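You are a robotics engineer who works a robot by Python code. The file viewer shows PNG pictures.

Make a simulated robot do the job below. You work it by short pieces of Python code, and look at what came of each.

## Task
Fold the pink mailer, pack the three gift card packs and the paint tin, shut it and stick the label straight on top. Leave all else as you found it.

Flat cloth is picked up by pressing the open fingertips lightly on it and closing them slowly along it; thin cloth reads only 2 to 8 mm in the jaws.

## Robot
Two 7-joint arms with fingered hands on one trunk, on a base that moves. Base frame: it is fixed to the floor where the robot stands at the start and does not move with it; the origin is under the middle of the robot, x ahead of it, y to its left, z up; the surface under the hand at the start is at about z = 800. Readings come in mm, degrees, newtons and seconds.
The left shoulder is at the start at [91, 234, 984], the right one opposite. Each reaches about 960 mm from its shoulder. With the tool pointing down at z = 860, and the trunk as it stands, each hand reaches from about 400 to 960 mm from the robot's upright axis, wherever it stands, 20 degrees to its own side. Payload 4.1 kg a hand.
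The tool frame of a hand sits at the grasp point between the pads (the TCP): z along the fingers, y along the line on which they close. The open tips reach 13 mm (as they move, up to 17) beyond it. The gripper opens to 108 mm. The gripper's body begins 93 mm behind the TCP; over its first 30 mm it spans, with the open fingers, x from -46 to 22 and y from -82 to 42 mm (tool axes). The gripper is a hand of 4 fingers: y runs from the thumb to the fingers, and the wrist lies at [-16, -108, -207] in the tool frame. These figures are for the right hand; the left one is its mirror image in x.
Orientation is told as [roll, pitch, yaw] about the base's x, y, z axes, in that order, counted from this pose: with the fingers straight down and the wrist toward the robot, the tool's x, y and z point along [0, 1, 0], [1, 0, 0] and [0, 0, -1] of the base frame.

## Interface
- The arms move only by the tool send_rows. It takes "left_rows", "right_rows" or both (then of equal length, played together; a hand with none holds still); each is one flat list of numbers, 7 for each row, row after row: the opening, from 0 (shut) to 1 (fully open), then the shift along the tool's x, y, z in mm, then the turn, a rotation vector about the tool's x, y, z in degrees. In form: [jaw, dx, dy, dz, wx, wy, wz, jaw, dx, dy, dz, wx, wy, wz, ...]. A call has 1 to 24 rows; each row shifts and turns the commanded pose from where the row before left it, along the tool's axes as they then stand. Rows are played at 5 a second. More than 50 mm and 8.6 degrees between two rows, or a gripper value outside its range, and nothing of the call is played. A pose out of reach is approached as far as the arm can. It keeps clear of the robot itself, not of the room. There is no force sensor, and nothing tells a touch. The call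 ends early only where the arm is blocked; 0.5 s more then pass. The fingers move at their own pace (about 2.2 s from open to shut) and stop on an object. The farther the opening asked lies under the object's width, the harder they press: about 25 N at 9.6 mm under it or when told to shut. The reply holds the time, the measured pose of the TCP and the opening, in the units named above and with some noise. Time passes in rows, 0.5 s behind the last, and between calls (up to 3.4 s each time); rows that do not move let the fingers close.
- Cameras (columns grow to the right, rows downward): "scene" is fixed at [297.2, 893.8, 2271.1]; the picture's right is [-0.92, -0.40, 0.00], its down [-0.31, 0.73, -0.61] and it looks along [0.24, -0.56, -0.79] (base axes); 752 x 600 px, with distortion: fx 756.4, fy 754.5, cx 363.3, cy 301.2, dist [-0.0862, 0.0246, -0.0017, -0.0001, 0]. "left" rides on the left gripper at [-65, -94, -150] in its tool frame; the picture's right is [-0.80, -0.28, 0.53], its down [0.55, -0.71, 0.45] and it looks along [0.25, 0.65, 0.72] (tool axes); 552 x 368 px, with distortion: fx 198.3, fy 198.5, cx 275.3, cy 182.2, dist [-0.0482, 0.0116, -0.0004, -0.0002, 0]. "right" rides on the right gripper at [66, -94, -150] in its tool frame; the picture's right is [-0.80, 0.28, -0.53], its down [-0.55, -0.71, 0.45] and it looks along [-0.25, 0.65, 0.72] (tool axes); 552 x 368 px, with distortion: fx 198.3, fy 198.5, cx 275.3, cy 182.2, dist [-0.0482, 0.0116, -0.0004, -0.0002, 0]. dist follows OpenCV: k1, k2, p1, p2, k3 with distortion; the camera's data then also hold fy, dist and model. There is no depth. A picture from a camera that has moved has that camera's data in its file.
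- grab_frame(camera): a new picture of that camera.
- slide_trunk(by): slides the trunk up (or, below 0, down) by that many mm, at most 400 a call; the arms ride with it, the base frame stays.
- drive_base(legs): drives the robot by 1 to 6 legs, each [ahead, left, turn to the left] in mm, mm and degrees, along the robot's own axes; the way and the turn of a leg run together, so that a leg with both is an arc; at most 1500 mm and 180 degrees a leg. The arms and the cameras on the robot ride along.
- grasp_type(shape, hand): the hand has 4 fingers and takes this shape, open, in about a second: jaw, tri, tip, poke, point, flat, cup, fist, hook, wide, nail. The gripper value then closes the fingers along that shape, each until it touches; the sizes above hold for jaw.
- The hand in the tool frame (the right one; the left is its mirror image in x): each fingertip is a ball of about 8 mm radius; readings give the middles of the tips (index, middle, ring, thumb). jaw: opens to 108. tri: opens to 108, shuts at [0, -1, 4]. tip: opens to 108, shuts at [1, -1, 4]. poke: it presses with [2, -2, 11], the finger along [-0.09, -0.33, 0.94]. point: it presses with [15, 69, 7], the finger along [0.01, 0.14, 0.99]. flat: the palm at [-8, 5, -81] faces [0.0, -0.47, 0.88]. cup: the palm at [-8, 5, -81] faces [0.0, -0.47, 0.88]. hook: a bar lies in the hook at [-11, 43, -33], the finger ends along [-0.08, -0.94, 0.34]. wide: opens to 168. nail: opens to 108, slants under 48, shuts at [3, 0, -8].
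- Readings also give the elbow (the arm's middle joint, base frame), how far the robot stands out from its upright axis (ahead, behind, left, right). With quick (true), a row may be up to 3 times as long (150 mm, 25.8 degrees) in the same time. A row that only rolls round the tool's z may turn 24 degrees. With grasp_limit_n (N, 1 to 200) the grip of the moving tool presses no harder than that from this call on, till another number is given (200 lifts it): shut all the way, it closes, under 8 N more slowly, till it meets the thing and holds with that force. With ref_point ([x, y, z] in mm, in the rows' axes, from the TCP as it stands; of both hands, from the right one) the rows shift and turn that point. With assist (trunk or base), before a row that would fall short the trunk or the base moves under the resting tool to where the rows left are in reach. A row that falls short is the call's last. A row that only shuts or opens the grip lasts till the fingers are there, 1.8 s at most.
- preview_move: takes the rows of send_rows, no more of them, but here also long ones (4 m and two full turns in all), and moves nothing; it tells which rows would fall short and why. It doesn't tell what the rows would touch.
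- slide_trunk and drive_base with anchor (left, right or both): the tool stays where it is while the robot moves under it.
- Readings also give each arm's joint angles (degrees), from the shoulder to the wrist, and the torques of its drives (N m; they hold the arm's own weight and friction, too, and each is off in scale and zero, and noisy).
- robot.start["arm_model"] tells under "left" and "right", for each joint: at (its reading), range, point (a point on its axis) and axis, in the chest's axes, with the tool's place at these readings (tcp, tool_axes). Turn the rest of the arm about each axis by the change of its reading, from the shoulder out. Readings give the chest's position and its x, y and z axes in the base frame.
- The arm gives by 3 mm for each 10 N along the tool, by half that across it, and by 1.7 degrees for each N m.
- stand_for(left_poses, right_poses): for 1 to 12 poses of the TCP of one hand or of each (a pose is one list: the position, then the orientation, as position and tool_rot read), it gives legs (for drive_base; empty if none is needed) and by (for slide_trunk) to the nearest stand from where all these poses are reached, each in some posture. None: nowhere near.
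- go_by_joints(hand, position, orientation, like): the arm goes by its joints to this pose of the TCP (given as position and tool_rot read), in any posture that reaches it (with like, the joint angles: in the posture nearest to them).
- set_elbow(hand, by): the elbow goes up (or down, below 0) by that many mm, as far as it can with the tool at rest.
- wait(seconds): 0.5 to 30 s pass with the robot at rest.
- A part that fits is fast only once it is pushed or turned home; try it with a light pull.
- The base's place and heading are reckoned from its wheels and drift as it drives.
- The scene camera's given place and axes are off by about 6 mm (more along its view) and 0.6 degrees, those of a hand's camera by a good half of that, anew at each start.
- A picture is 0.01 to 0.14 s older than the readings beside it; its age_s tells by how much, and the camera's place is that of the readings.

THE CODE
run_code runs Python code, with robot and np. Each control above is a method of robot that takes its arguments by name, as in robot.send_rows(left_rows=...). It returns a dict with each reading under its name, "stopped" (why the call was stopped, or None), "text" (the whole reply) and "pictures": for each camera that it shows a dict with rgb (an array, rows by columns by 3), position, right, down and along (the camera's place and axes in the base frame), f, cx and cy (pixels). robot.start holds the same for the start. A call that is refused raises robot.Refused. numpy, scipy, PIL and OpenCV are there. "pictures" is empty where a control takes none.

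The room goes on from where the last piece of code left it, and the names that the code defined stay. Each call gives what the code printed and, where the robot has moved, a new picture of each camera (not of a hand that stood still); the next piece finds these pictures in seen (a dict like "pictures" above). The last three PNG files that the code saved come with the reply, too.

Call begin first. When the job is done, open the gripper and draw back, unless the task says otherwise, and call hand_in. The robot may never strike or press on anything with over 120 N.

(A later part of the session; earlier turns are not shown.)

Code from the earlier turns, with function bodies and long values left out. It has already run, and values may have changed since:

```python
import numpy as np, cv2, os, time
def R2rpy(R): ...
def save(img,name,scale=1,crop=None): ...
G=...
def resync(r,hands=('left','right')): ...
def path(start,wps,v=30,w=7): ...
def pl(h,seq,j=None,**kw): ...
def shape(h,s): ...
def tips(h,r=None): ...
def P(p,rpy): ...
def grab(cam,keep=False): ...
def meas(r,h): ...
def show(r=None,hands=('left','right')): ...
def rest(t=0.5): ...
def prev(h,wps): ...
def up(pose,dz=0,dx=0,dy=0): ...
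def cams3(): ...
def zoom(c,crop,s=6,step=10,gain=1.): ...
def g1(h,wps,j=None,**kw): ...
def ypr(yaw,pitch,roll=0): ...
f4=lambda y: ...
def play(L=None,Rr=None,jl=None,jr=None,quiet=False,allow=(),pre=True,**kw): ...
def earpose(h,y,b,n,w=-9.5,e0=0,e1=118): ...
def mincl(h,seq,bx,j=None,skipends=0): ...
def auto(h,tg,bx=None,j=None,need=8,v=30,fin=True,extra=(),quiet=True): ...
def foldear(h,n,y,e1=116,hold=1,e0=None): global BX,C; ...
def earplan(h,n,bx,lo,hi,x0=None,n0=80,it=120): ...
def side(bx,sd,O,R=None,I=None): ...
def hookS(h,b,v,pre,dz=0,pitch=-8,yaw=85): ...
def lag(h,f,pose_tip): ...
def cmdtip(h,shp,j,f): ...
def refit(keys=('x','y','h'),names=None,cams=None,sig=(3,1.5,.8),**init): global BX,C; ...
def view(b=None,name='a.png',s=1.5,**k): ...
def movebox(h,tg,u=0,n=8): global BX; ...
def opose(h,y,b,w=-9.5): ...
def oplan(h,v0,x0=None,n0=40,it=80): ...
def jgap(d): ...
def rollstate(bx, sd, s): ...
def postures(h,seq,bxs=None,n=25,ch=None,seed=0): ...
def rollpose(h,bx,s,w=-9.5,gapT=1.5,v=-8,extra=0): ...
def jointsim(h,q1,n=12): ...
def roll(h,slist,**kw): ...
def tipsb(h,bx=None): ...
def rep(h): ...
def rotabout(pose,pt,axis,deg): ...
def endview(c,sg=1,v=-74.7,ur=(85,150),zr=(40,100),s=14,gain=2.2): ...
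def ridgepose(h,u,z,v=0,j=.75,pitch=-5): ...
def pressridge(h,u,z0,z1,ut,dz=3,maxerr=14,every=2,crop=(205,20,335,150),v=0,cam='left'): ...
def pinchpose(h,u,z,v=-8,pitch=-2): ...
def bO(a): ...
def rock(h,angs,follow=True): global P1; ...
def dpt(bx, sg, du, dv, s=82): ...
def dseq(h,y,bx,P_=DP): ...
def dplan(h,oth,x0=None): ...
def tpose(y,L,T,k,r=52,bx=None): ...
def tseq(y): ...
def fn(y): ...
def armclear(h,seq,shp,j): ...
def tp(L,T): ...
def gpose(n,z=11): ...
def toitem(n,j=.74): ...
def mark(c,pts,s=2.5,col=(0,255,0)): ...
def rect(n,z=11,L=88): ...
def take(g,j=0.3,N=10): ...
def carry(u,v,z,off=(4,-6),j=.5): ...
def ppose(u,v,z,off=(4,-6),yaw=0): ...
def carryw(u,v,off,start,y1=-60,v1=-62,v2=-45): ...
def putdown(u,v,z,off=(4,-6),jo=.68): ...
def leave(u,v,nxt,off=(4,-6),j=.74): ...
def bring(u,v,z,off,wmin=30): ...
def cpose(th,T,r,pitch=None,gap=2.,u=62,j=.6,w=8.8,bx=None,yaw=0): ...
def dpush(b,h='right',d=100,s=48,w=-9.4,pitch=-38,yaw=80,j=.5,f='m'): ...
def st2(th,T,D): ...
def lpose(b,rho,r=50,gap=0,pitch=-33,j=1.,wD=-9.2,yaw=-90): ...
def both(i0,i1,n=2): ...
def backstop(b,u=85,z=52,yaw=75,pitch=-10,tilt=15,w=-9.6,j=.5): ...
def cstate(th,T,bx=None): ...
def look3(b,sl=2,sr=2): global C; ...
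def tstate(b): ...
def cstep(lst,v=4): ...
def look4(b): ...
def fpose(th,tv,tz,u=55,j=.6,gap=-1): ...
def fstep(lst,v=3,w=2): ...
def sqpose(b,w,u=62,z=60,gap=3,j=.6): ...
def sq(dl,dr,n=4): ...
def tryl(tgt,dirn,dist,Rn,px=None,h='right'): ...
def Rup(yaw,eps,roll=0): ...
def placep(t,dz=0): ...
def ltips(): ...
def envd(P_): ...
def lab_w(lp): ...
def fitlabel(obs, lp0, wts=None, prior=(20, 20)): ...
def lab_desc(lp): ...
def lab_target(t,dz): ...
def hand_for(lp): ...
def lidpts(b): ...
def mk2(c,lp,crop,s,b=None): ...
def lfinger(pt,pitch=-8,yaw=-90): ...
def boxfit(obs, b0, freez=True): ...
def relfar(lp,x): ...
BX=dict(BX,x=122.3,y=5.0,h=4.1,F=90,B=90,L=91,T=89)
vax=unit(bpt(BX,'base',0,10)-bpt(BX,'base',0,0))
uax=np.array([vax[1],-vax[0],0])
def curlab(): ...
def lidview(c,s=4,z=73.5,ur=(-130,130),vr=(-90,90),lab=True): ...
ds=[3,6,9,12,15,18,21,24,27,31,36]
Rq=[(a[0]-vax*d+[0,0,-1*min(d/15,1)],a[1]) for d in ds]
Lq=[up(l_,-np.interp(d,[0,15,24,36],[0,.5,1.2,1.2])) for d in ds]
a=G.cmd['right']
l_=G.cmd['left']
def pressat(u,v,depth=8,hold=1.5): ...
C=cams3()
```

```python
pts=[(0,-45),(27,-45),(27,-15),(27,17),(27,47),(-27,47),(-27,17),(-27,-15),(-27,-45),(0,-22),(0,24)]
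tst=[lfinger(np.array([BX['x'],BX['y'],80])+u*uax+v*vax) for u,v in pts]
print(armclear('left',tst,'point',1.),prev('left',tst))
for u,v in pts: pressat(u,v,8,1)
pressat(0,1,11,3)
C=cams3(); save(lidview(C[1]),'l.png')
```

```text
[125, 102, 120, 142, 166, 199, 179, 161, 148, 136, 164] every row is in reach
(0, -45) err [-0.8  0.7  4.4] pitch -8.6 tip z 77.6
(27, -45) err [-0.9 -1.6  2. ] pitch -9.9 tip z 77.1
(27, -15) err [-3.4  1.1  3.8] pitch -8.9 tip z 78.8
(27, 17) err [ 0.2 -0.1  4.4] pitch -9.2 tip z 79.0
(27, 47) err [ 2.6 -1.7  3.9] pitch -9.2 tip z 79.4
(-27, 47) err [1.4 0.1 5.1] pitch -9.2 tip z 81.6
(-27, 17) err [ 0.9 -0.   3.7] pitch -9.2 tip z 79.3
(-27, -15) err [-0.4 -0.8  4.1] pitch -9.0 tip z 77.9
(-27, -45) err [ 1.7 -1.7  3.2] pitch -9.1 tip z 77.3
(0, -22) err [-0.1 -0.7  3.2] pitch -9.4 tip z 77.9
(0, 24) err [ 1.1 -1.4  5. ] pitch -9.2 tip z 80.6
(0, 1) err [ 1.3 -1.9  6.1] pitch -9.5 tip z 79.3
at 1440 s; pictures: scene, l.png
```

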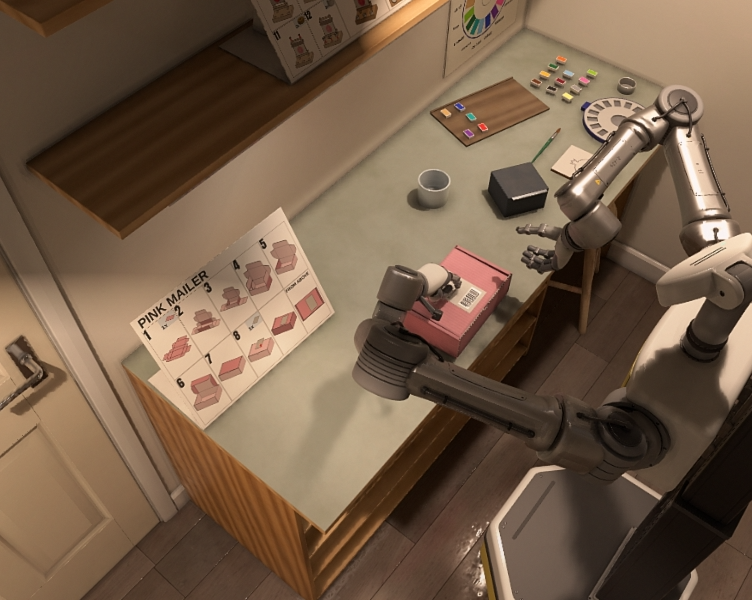

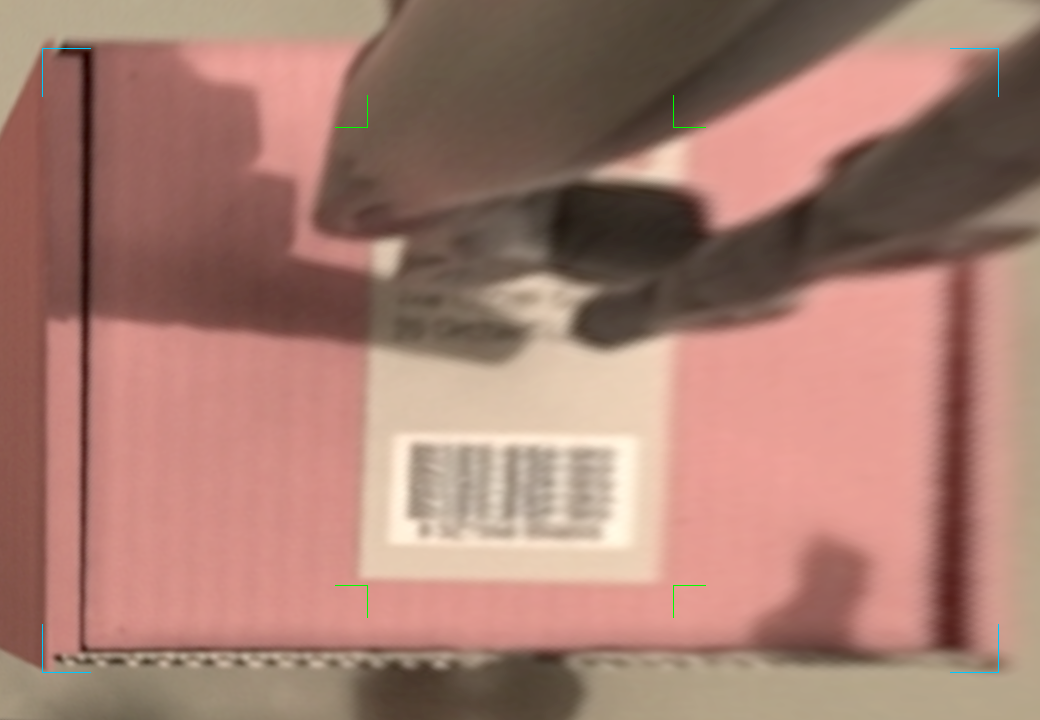

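```python
a=G.cmd['left']; resync(G.last,['left']); a=G.cmd['left']
g1('left',[up(a,70)])
shape('left','jaw')
TV=tryl(np.array([BX['x'],BX['y'],74.]),np.array([0.1,-.05,-1]),290,ypr(-70,15),px=(400,190),h='left')
auto('left',TV)
ct=grab('left'); save(ct['rgb'],'l.png',2); im=lidview(ct,z=73.); save(im,'r.png')
```

```text
L p [134.   72.1 153.3] rpy [ -0.3  -8.  -85.8] w 103.7 point err [0. 0. 0.] [0. 0. 0.] q [ 112   50 -125  102    3   25   90]
[213.  17. 215.] [ 17.  16. -64.] (112.7, 'B', 'iT', 0) ('ikerr 0 margin 19', [105, 49, -110, 93, -32, 31, 124], [127, 27, -128, 74, -39, 40, 153])
at 1446 s; pictures: scene, left, l.png, r.png
```

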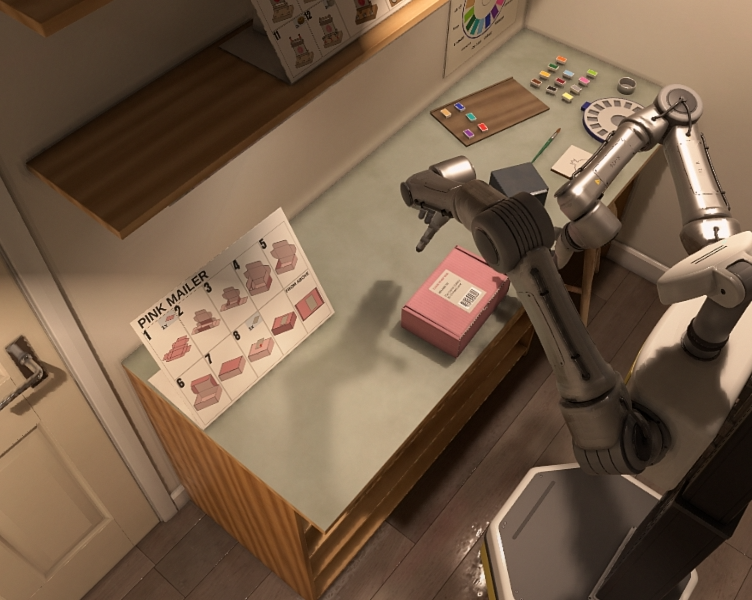

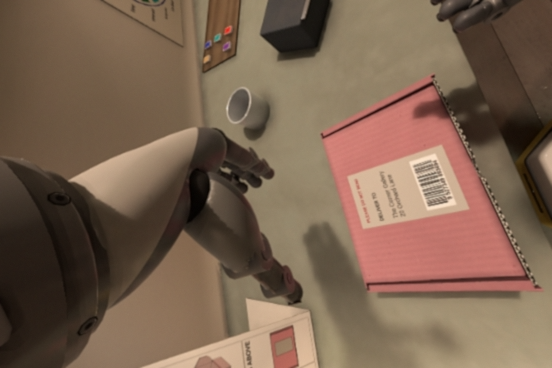

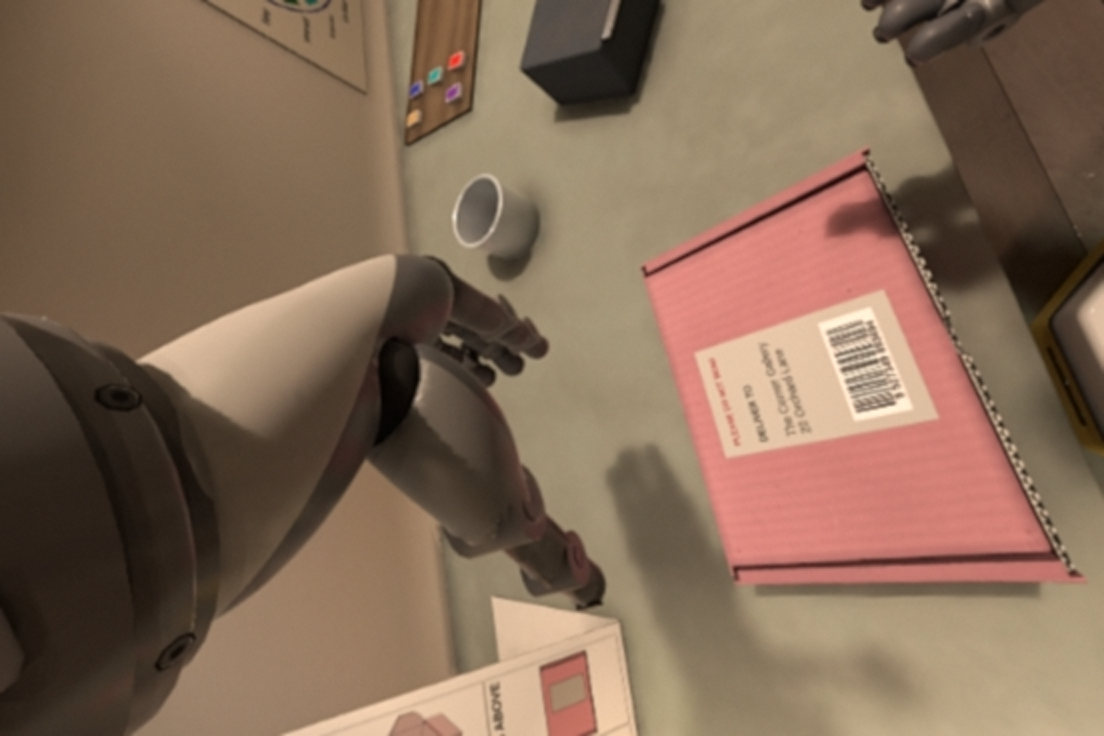

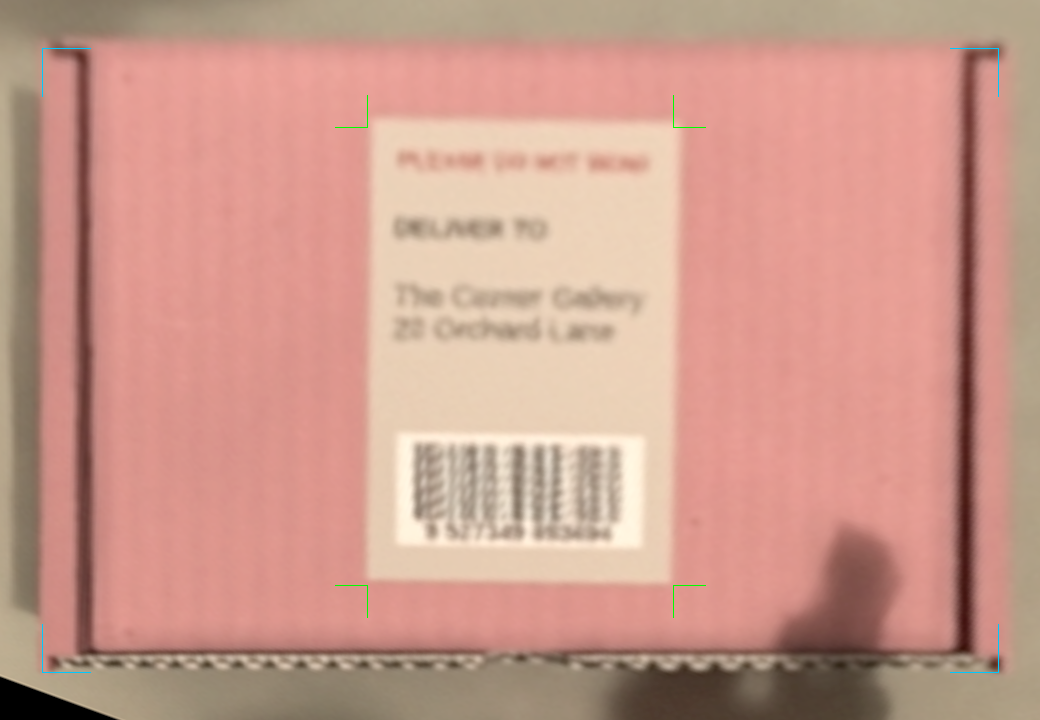

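```python
shape('left','point')
p=np.array([BX['x'],BX['y'],0])-18*uax-42*vax; p[2]=72.6-43*.02+8.3
po=lfinger(p)
g1('left',[up(po,70),up(po,12)])
ca=grab('left')
pl('left',path(G.cmd['left'],[up(po,-3.5)],v=3),quiet=True); rest(.5); rep('left')
a=G.cmd['left']; b_=(a[0]+uax*12,a[1])
pl('left',path(a,[b_],v=2),quiet=True); rest(.5); rep('left')
pl('left',path(b_,[up(b_,15)],v=4),quiet=True); rest(.5); resync(G.last,['left'])
g1('left',[up(po,12)]); cb=grab('left')
save(np.hstack([lidview(ca,s=3.2),lidview(cb,s=3.2)]),'l.png')
```

```text
L p [90.5 88.  80.4] rpy [  0.6  -8.1 -85.8] w 0.0 point err [0. 0. 0.] [0. 0. 0.] q [  98   54 -117  107  -20   17  103]
j 1.00 w 0.0 err [ 0.6 -0.6  0.5] [-0.3  0.4  0.2] tips u,z [(-16.5, 77.4), (-100.1, 125.8), (-105.5, 131.7), (-54.7, 99.8)]
j 1.00 w 0.1 err [ 0.   0.9 -0.1] [-0.6  0.4  0.2] tips u,z [(-7.2, 76.3), (-89.9, 125.1), (-95.3, 131.0), (-44.4, 99.4)]
L p [90.1 87.8 83.2] rpy [  0.   -7.9 -86.1] w 103.6 point err [0. 0. 0.] [0. 0. 0.] q [  98   54 -117  107  -20   18  103]
at 1458 s; pictures: scene, left, l.png
```

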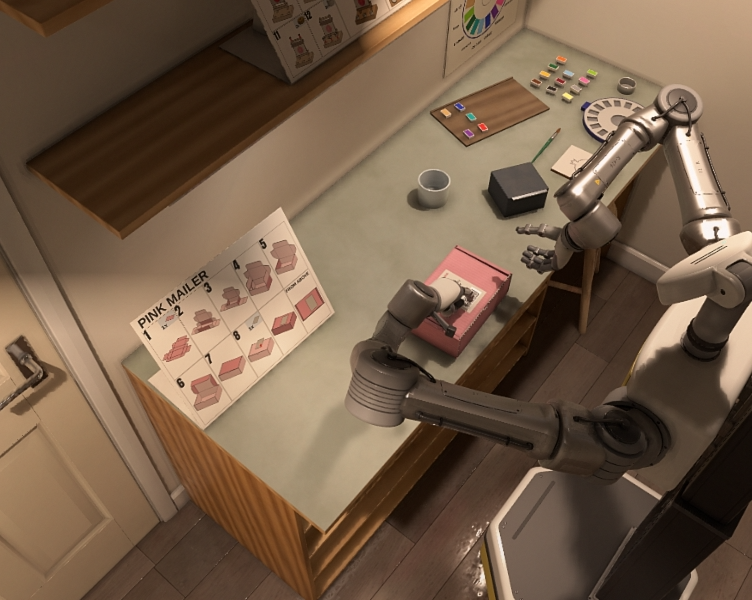

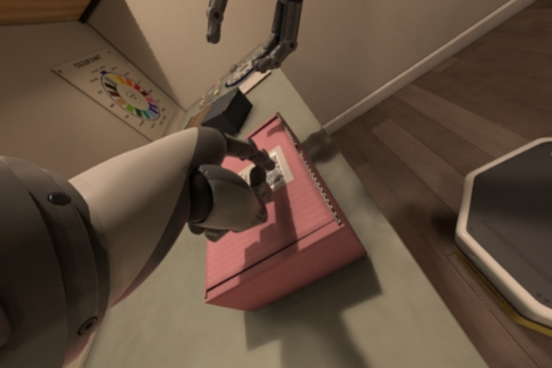

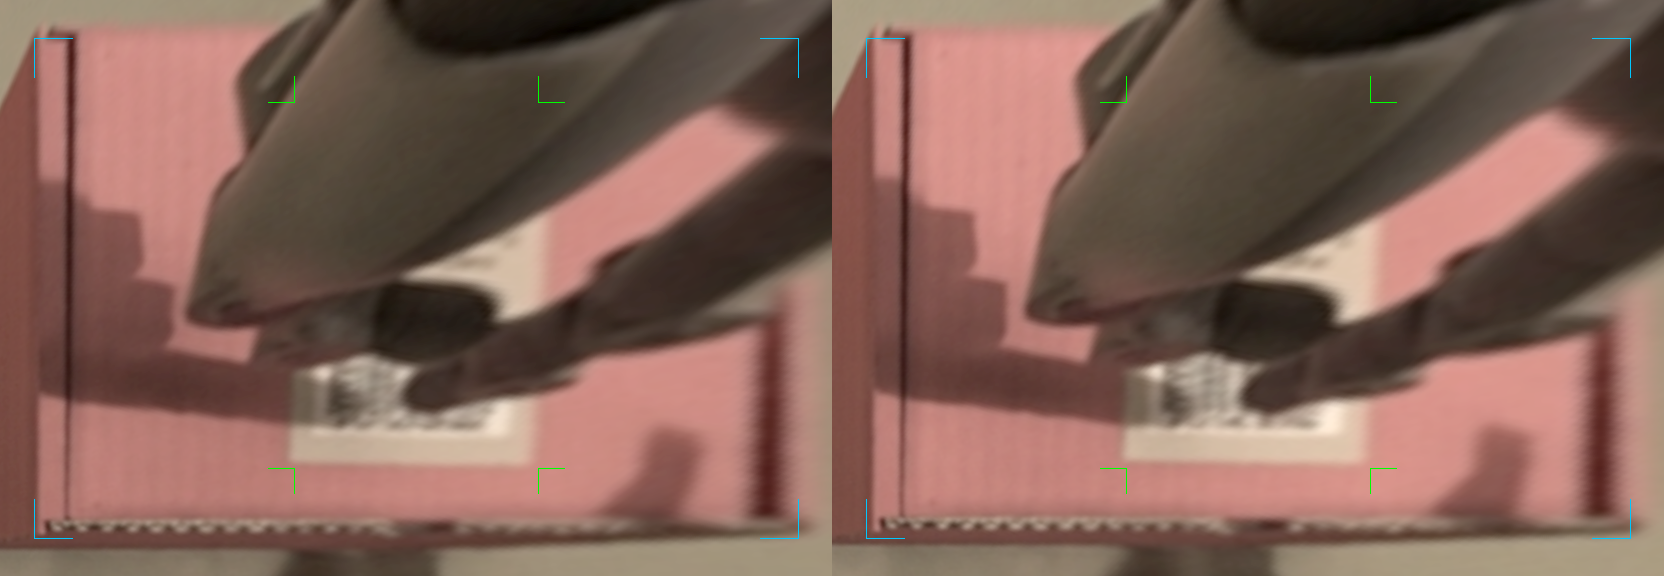

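```python
a=G.cmd['left']
g1('left',[up(a,80)])
shape('left','jaw')
g1('left',[P((70,270,230),(0,-15,-60))],j=1.)
a=G.cmd['right']
g1('right',[up(a,70,dx=0,dy=-130)],j=1.,grasp_limit_n=200)
robot.wait(seconds=30); rest(.5)
C=cams3()
s0=robot.start['pictures']['scene']['rgb']
save(np.hstack([s0[0:440,100:720],C[0]['rgb'][0:440,100:720]]),'s.png',1.4)
save(zoom(C[0],(390,230,525,370),7,gain=1.2),'l.png')
save(zoom(C[1],(270,90,410,240),6,gain=1.3),'r.png')
show(G.last)
```

```text
L p [ 90.5  87.6 164. ] rpy [  0.1  -7.8 -85.8] w 103.6 point err [0. 0. 0.] [0. 0. 0.] q [ 108   57 -118  108  -17   24  107]
L p [ 69.7 272.  230.4] rpy [  0.3 -14.6 -60.1] w 104.2 jaw err [0. 0. 0.] [0. 0. 0.] q [ 118   90 -128  121  -28   21  120]
R p [  43.4 -267.7  249.9] rpy [  18.2   66.  -158.8] w 104.9 jaw err [0. 0. 0.] [0. 0. 0.] q [ 90 102 -73 136 -96  74  52]
L p [ 69.5 272.  230.5] rpy [  0.3 -14.5 -60.1] w 104.2 jaw err [-0.2  0.   0.1] [ 0.1  0.  -0. ] q [ 118   90 -128  121  -28   21  120]
R p [  43.6 -267.6  249.8] rpy [  18.2   66.  -158.8] w 104.9 jaw err [ 0.2  0.1 -0.1] [0. 0. 0.] q [ 90 102 -73 135 -96  74  52]
at 1498 s; pictures: scene, right, left, s.png, l.png, r.png
```

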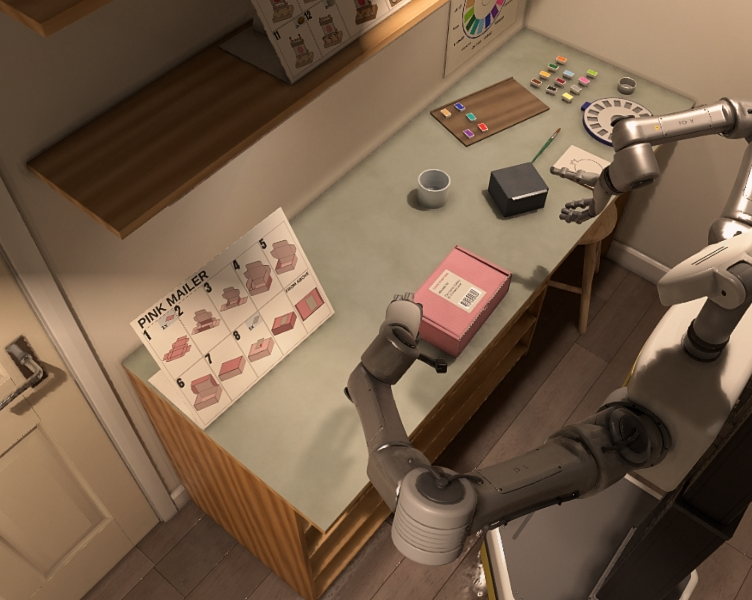

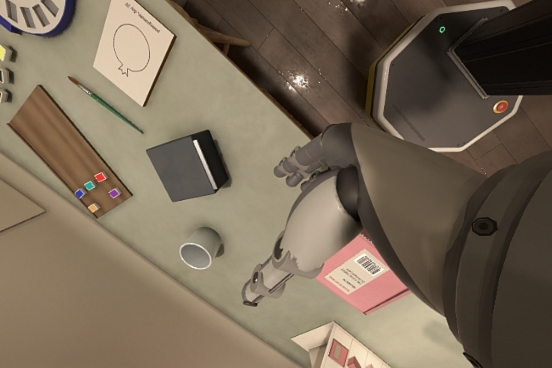

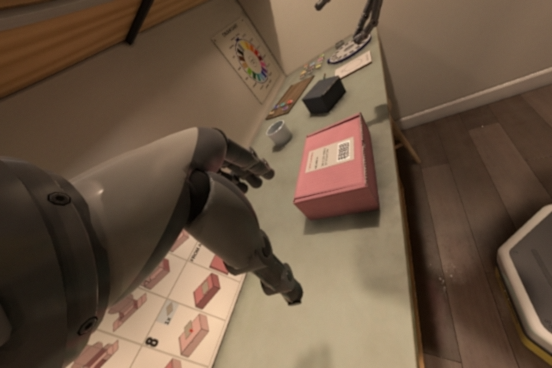

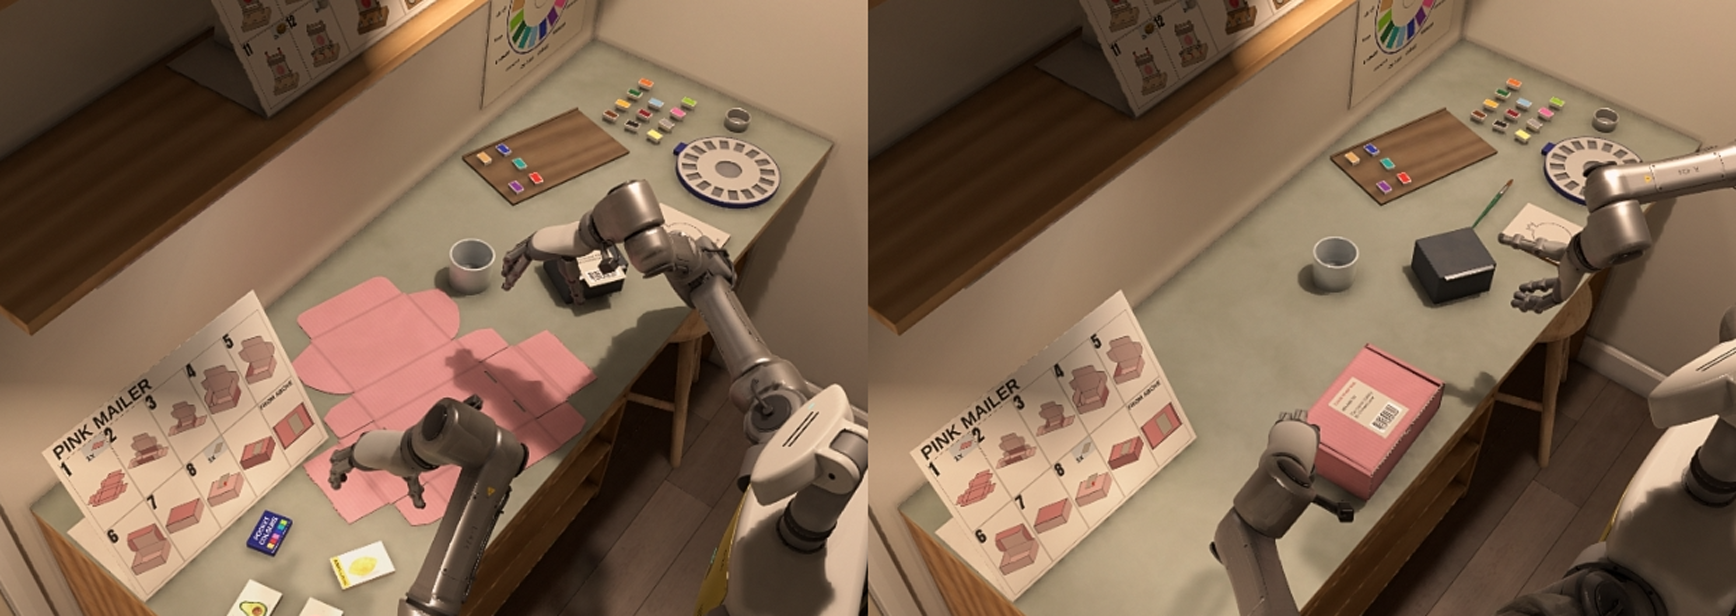

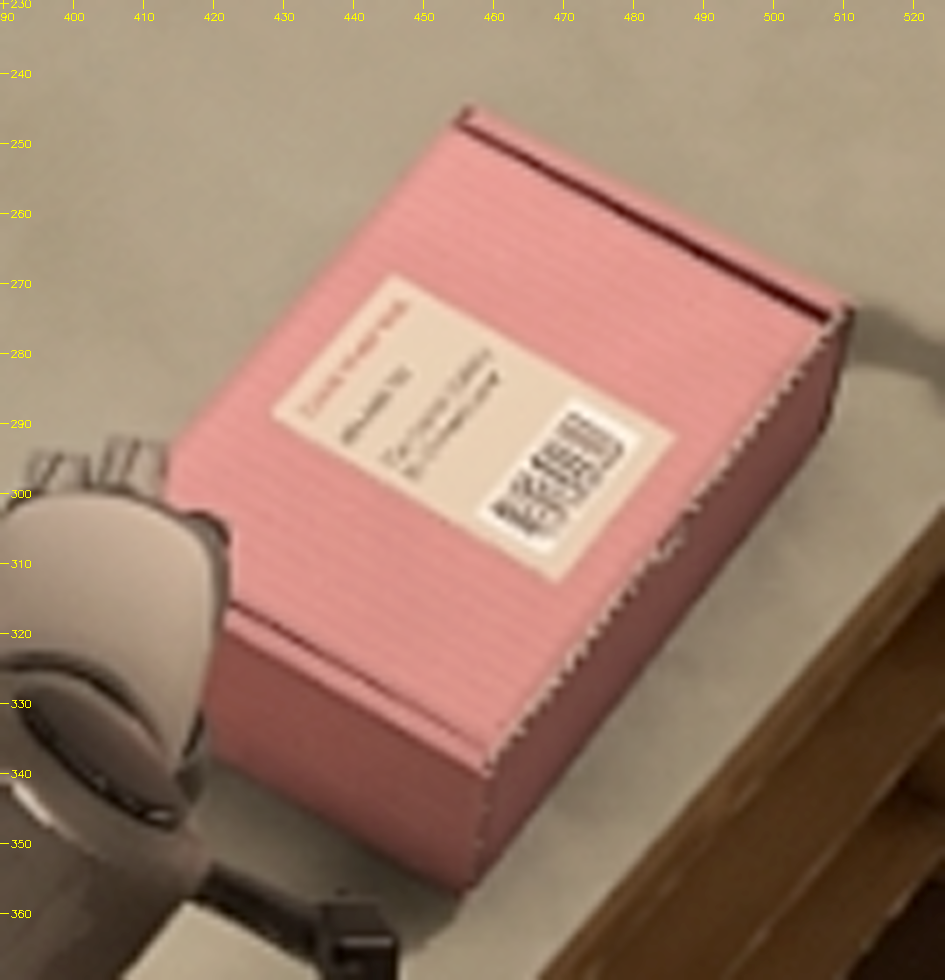

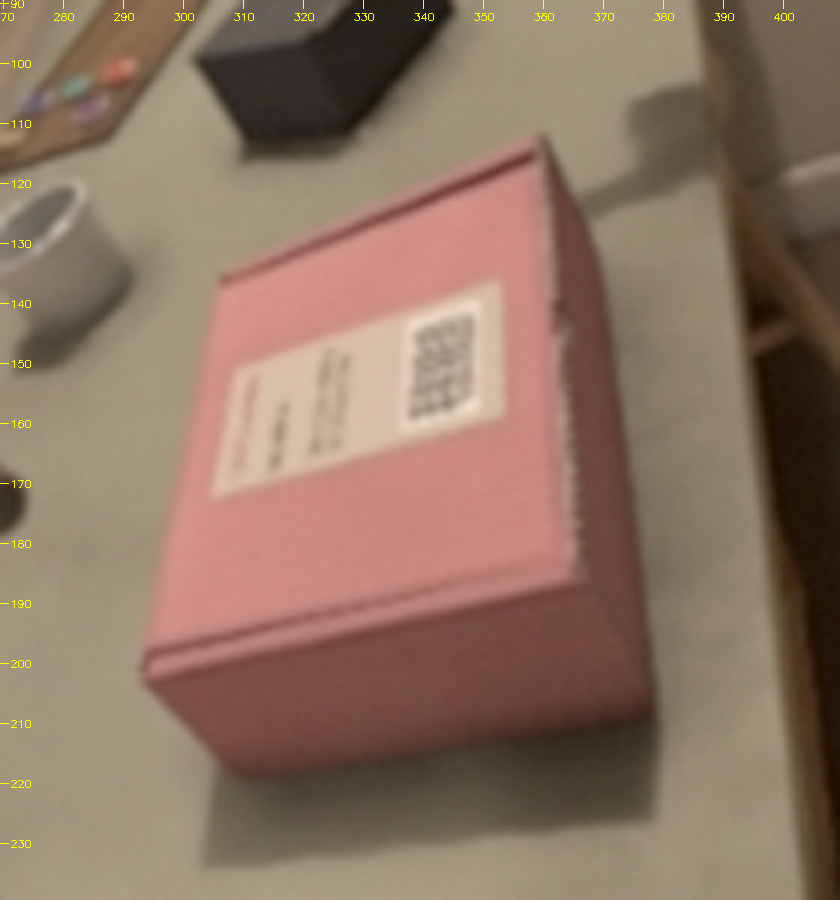

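Request:
hand_in()

```text
Handed in.
```

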